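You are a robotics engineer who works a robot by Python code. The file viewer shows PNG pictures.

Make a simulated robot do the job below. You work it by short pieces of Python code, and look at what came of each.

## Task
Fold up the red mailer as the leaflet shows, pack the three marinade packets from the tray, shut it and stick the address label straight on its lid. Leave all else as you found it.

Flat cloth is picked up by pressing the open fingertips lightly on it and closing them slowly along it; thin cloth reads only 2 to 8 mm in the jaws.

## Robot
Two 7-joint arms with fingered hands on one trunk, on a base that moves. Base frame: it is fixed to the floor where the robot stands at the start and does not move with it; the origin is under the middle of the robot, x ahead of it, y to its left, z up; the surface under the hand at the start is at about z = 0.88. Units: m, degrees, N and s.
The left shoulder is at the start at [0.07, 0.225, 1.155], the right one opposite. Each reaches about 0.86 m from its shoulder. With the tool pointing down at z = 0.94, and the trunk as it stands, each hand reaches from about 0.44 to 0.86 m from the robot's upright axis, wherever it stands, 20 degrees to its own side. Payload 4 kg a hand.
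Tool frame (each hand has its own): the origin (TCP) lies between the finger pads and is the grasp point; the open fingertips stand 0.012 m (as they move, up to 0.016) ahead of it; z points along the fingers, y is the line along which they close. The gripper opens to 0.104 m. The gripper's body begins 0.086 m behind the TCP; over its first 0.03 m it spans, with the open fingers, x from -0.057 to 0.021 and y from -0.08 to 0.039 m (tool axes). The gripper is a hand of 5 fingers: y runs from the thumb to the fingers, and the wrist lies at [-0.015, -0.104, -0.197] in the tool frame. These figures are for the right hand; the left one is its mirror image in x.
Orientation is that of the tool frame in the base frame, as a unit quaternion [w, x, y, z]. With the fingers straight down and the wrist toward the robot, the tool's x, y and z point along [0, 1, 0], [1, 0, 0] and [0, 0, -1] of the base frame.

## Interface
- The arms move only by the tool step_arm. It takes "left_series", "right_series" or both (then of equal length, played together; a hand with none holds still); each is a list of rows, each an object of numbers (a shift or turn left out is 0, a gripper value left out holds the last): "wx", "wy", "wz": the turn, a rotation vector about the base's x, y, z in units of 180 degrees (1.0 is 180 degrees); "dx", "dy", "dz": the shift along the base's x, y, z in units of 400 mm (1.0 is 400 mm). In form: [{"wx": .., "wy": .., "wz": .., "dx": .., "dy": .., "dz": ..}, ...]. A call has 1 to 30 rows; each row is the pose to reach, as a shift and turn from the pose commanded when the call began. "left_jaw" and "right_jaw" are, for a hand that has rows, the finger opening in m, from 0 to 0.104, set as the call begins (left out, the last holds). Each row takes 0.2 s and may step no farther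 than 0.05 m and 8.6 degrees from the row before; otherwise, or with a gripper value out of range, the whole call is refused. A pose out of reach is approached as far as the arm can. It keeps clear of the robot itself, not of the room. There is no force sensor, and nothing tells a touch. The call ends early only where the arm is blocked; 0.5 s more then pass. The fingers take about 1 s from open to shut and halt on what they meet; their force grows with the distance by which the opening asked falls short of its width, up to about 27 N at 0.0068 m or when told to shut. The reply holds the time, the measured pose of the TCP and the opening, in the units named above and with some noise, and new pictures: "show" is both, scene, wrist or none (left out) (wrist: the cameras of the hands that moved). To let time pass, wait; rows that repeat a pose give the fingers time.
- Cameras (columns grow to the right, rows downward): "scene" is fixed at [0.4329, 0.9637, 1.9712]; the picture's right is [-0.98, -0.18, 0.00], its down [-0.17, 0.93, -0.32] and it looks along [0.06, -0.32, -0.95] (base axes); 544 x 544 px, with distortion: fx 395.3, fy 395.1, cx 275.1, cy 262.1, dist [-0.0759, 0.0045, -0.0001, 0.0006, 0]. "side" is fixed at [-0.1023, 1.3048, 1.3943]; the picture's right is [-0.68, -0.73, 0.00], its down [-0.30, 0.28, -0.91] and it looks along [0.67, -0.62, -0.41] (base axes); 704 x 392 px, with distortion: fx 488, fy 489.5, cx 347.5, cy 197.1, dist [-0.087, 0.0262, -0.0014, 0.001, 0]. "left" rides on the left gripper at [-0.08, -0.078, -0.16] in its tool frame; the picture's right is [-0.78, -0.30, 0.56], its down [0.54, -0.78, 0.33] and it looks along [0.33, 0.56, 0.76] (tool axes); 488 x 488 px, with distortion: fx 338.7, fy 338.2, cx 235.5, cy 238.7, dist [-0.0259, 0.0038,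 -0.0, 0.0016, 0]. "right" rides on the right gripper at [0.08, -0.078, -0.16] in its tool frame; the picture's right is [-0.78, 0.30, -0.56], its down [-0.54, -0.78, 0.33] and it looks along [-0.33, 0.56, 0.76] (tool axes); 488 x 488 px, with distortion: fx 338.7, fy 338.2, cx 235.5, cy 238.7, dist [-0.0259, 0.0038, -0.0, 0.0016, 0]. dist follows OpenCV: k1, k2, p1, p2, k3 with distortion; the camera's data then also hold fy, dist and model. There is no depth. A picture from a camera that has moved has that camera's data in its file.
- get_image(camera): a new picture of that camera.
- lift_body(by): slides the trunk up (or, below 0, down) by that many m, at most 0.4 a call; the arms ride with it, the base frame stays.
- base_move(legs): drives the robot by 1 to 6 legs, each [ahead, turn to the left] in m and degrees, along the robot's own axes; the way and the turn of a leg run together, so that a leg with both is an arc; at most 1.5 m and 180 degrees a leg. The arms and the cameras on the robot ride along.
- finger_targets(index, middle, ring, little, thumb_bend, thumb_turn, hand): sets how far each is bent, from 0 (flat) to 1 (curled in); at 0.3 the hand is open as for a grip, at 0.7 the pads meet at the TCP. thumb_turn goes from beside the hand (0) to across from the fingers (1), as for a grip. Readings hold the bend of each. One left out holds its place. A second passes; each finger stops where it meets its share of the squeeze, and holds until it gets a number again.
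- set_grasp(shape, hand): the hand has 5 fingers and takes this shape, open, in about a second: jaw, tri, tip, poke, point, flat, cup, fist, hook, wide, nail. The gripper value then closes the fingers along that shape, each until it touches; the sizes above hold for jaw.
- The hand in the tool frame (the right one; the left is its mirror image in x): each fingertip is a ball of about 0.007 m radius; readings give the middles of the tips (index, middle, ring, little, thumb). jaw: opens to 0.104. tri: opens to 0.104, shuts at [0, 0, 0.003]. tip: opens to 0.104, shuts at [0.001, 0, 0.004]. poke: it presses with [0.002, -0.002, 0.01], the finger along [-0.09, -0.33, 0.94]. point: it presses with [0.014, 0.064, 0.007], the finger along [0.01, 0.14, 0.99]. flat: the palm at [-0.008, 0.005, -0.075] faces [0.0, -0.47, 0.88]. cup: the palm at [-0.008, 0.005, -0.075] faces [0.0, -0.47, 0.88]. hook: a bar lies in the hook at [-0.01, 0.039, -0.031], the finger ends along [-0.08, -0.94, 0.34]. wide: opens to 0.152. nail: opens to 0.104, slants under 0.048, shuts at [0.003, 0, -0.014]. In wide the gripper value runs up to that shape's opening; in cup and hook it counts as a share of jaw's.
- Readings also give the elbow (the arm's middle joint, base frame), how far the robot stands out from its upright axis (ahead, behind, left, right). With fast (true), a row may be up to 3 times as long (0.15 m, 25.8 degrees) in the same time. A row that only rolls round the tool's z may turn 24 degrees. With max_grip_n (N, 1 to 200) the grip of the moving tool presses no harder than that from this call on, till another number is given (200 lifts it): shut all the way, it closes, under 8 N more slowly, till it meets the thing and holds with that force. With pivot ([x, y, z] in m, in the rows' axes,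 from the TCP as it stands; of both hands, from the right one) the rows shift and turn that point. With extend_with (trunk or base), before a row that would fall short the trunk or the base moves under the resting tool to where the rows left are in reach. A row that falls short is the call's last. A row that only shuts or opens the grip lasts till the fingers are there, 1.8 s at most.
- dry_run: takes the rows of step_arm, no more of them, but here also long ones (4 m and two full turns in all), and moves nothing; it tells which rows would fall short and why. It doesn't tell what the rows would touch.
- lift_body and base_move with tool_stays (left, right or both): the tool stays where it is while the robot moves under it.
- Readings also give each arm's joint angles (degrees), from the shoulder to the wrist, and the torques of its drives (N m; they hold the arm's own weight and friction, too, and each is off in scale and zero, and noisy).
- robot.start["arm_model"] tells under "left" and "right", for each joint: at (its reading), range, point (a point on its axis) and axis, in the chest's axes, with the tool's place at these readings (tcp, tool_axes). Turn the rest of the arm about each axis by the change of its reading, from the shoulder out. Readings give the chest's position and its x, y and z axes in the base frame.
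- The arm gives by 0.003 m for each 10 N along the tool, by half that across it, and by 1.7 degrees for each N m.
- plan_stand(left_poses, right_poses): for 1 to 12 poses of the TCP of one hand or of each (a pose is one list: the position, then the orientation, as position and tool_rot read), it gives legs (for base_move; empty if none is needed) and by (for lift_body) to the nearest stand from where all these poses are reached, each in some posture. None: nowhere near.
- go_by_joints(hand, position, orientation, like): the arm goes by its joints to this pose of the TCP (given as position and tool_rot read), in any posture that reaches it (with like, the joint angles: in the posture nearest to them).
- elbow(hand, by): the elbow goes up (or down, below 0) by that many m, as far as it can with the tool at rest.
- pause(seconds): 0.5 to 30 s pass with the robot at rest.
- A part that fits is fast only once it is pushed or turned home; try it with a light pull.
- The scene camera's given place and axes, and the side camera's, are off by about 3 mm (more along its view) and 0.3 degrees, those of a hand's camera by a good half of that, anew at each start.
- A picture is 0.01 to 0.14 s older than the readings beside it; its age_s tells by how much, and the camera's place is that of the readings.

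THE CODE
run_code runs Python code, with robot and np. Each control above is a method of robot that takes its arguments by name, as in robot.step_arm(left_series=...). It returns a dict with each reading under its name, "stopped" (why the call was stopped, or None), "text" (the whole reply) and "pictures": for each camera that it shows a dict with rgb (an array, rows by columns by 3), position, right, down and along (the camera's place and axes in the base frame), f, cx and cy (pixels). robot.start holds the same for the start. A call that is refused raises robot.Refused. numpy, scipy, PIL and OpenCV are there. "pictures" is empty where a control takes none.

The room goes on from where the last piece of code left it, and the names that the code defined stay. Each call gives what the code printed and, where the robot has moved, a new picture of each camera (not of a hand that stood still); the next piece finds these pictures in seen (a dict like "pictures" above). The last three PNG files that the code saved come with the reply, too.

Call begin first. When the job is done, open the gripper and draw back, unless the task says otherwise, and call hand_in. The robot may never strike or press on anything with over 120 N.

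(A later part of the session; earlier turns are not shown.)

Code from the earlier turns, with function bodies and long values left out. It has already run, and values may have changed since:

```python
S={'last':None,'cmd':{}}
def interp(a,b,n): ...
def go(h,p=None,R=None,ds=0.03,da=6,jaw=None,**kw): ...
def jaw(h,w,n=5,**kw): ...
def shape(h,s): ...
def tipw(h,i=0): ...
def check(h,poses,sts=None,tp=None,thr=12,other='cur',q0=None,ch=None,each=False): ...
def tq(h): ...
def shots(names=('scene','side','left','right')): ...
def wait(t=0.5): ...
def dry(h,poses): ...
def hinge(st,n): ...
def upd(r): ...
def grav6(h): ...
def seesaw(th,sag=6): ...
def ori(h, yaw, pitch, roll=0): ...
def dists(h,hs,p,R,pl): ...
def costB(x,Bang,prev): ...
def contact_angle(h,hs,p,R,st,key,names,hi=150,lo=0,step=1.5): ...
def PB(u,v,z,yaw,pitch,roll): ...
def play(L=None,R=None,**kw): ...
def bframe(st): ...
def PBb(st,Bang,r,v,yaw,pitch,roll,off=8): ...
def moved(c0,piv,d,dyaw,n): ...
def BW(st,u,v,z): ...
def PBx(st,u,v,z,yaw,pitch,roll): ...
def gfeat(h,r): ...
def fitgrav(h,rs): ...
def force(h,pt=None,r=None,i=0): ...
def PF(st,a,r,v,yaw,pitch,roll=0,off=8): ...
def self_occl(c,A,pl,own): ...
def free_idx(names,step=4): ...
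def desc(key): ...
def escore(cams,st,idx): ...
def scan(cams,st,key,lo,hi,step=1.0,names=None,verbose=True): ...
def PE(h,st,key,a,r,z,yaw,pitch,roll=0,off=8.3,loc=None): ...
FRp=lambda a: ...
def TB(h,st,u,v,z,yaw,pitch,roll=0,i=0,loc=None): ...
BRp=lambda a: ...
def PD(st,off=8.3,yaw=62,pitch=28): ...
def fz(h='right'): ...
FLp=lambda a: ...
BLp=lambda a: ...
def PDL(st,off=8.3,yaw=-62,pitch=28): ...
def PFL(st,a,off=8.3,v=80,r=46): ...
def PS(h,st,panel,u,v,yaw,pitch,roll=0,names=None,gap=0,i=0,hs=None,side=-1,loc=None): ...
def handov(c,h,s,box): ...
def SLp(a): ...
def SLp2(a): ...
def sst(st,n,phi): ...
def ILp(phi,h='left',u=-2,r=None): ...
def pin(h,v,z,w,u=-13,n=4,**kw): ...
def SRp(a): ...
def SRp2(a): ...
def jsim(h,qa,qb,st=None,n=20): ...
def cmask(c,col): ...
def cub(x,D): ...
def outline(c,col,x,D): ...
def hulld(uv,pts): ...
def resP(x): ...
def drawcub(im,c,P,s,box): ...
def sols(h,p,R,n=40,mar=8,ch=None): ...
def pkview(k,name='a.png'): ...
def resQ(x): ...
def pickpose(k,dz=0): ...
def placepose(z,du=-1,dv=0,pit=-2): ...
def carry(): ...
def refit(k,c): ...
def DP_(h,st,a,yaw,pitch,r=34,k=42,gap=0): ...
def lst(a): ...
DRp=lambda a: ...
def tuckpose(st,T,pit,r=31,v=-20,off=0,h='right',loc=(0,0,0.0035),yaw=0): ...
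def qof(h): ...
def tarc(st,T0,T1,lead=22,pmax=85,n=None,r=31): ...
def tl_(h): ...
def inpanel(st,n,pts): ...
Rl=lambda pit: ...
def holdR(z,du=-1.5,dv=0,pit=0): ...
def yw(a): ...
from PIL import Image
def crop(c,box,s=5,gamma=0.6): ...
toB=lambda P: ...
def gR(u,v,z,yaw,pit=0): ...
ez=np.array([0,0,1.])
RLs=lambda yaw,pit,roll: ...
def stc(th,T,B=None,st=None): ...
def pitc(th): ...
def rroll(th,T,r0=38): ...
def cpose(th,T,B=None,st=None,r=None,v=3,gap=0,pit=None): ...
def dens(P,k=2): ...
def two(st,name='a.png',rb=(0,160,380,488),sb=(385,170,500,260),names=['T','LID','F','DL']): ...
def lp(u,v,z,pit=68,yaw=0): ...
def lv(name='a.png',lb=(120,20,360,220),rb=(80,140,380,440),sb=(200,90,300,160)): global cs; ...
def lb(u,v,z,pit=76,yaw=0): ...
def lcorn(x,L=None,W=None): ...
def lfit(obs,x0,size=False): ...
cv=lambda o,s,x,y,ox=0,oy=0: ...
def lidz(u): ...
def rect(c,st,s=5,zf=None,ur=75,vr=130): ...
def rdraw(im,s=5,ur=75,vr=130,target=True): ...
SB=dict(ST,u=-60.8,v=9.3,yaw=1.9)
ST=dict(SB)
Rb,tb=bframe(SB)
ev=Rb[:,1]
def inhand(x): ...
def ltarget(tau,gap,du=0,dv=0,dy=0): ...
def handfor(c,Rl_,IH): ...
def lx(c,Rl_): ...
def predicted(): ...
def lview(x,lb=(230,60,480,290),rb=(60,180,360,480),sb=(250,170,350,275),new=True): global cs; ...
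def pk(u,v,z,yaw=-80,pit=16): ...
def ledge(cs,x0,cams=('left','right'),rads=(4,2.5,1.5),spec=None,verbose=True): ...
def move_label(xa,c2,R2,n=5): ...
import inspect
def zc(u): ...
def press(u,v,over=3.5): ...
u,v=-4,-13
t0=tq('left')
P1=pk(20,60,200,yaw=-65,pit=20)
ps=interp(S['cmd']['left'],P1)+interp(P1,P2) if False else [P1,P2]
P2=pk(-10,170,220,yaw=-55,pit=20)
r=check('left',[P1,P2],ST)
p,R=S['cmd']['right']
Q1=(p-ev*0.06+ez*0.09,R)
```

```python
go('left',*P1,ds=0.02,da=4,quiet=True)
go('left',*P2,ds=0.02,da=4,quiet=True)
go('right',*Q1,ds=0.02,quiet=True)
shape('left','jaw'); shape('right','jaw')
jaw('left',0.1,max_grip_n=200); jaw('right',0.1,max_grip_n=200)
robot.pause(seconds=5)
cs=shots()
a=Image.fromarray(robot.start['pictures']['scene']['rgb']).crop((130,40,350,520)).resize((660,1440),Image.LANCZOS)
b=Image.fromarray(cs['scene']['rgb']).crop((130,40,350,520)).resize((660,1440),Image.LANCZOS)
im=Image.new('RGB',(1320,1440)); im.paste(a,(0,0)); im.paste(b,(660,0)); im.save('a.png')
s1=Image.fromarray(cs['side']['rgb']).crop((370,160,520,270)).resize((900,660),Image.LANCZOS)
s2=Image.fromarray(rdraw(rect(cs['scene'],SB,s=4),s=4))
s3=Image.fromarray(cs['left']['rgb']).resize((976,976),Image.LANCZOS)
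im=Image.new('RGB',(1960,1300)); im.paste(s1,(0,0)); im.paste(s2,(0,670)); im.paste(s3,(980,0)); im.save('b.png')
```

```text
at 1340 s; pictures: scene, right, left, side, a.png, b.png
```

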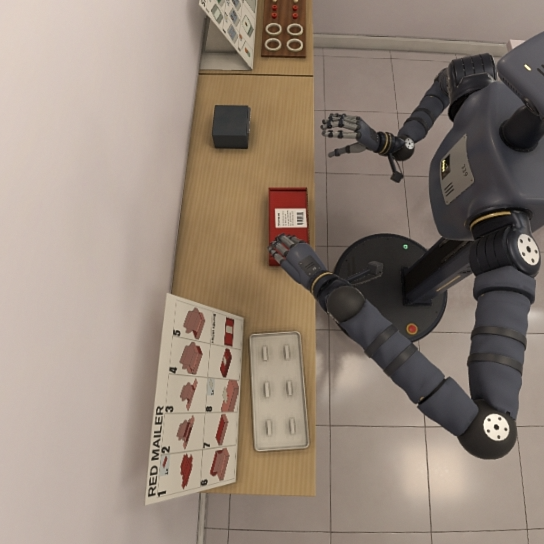

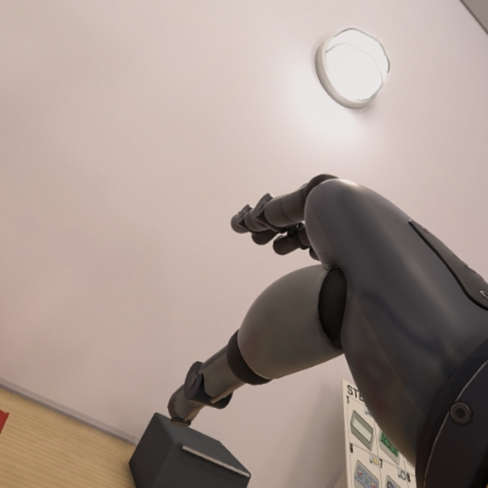

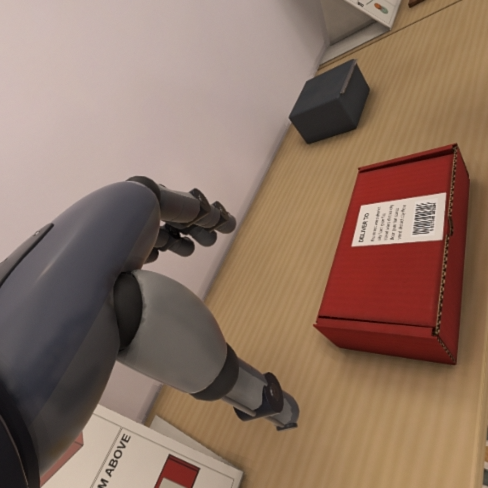

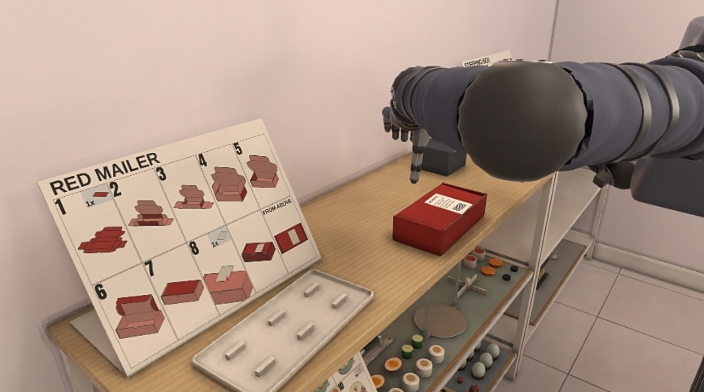

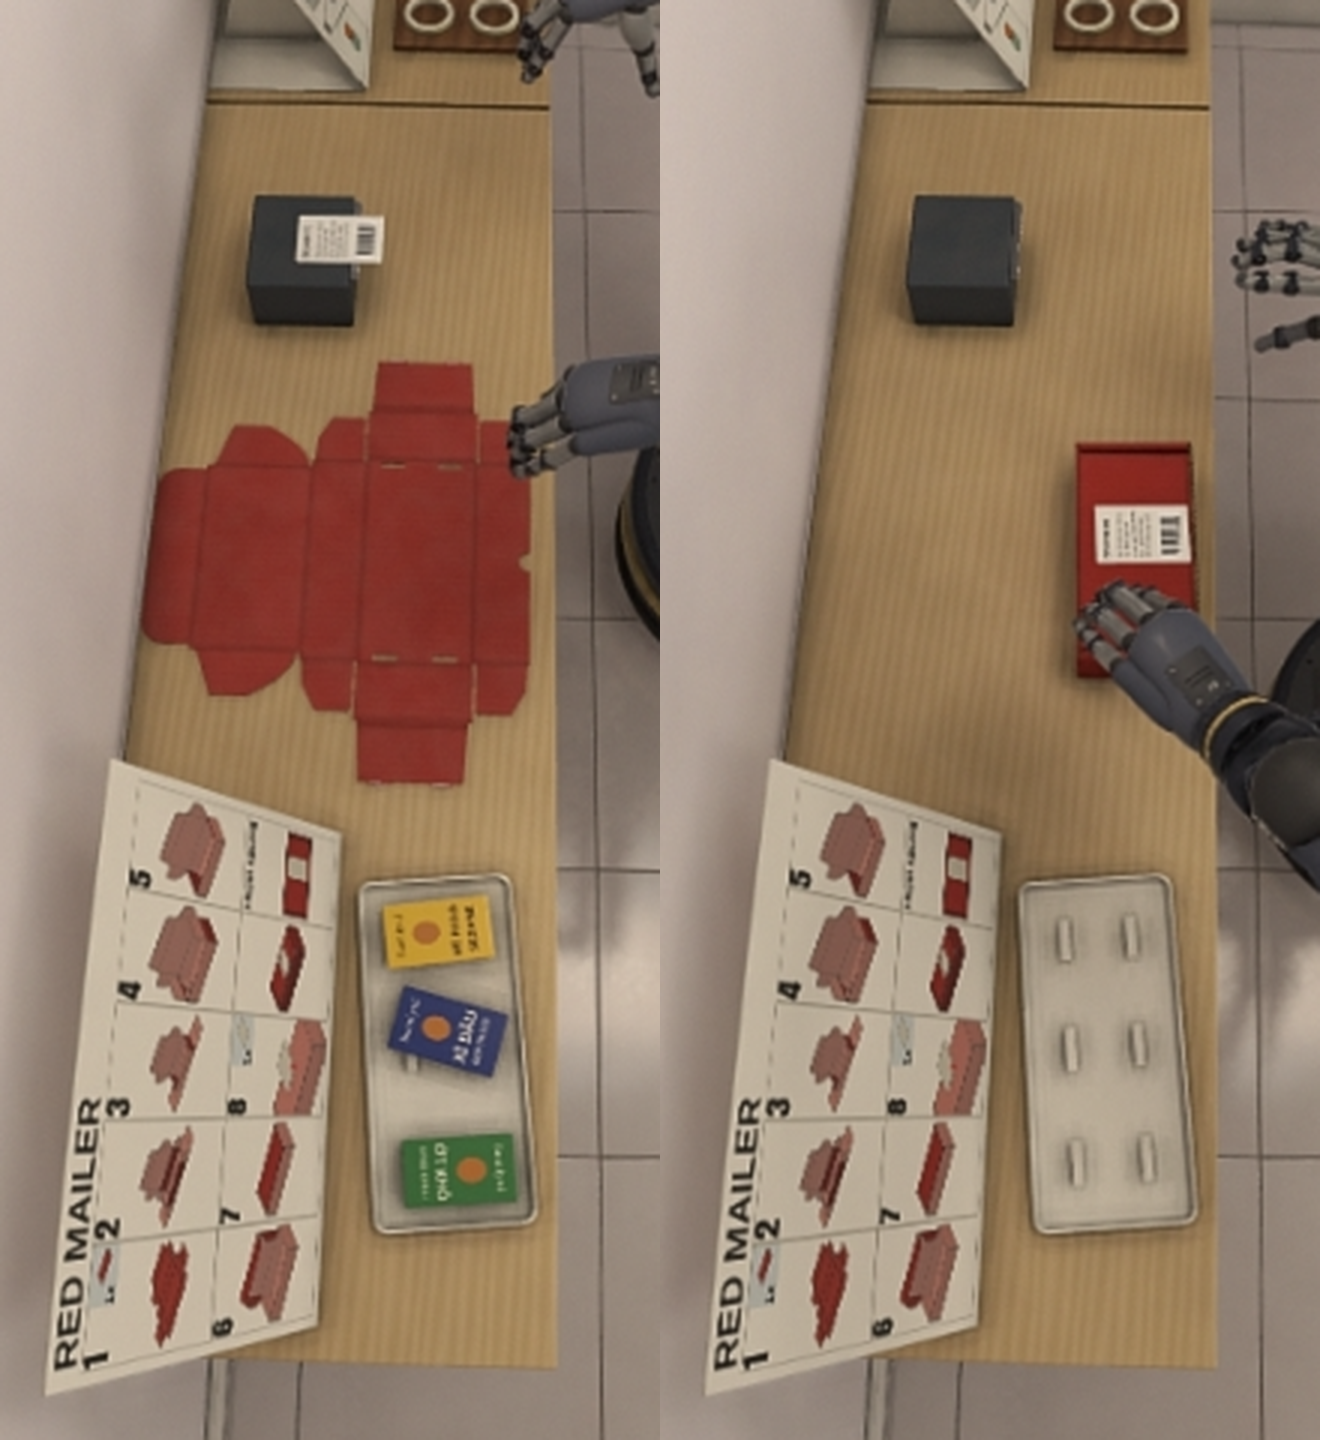

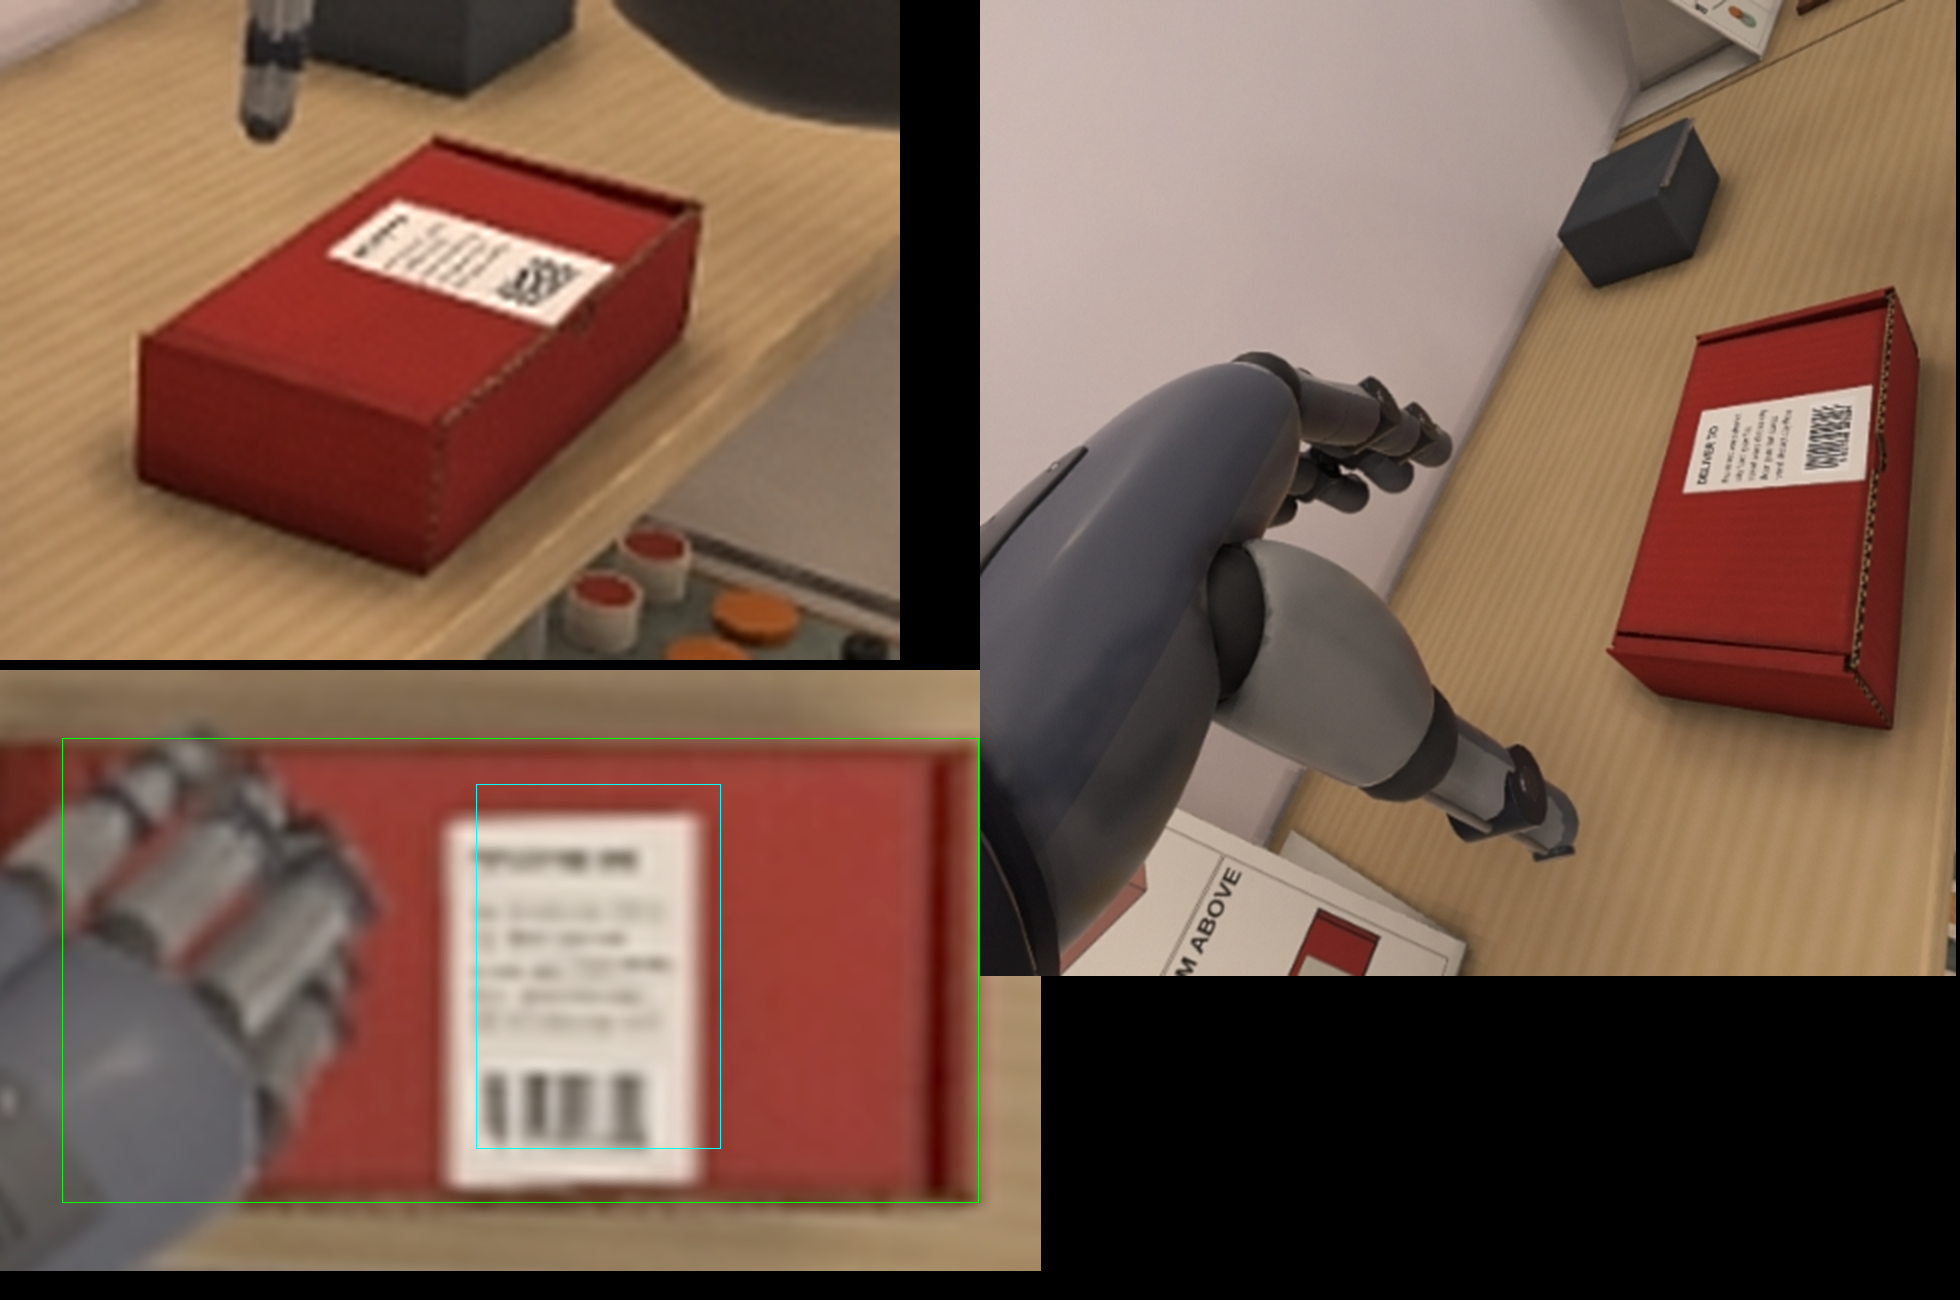

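Request:
hand_in()

```text
Handed in.
```

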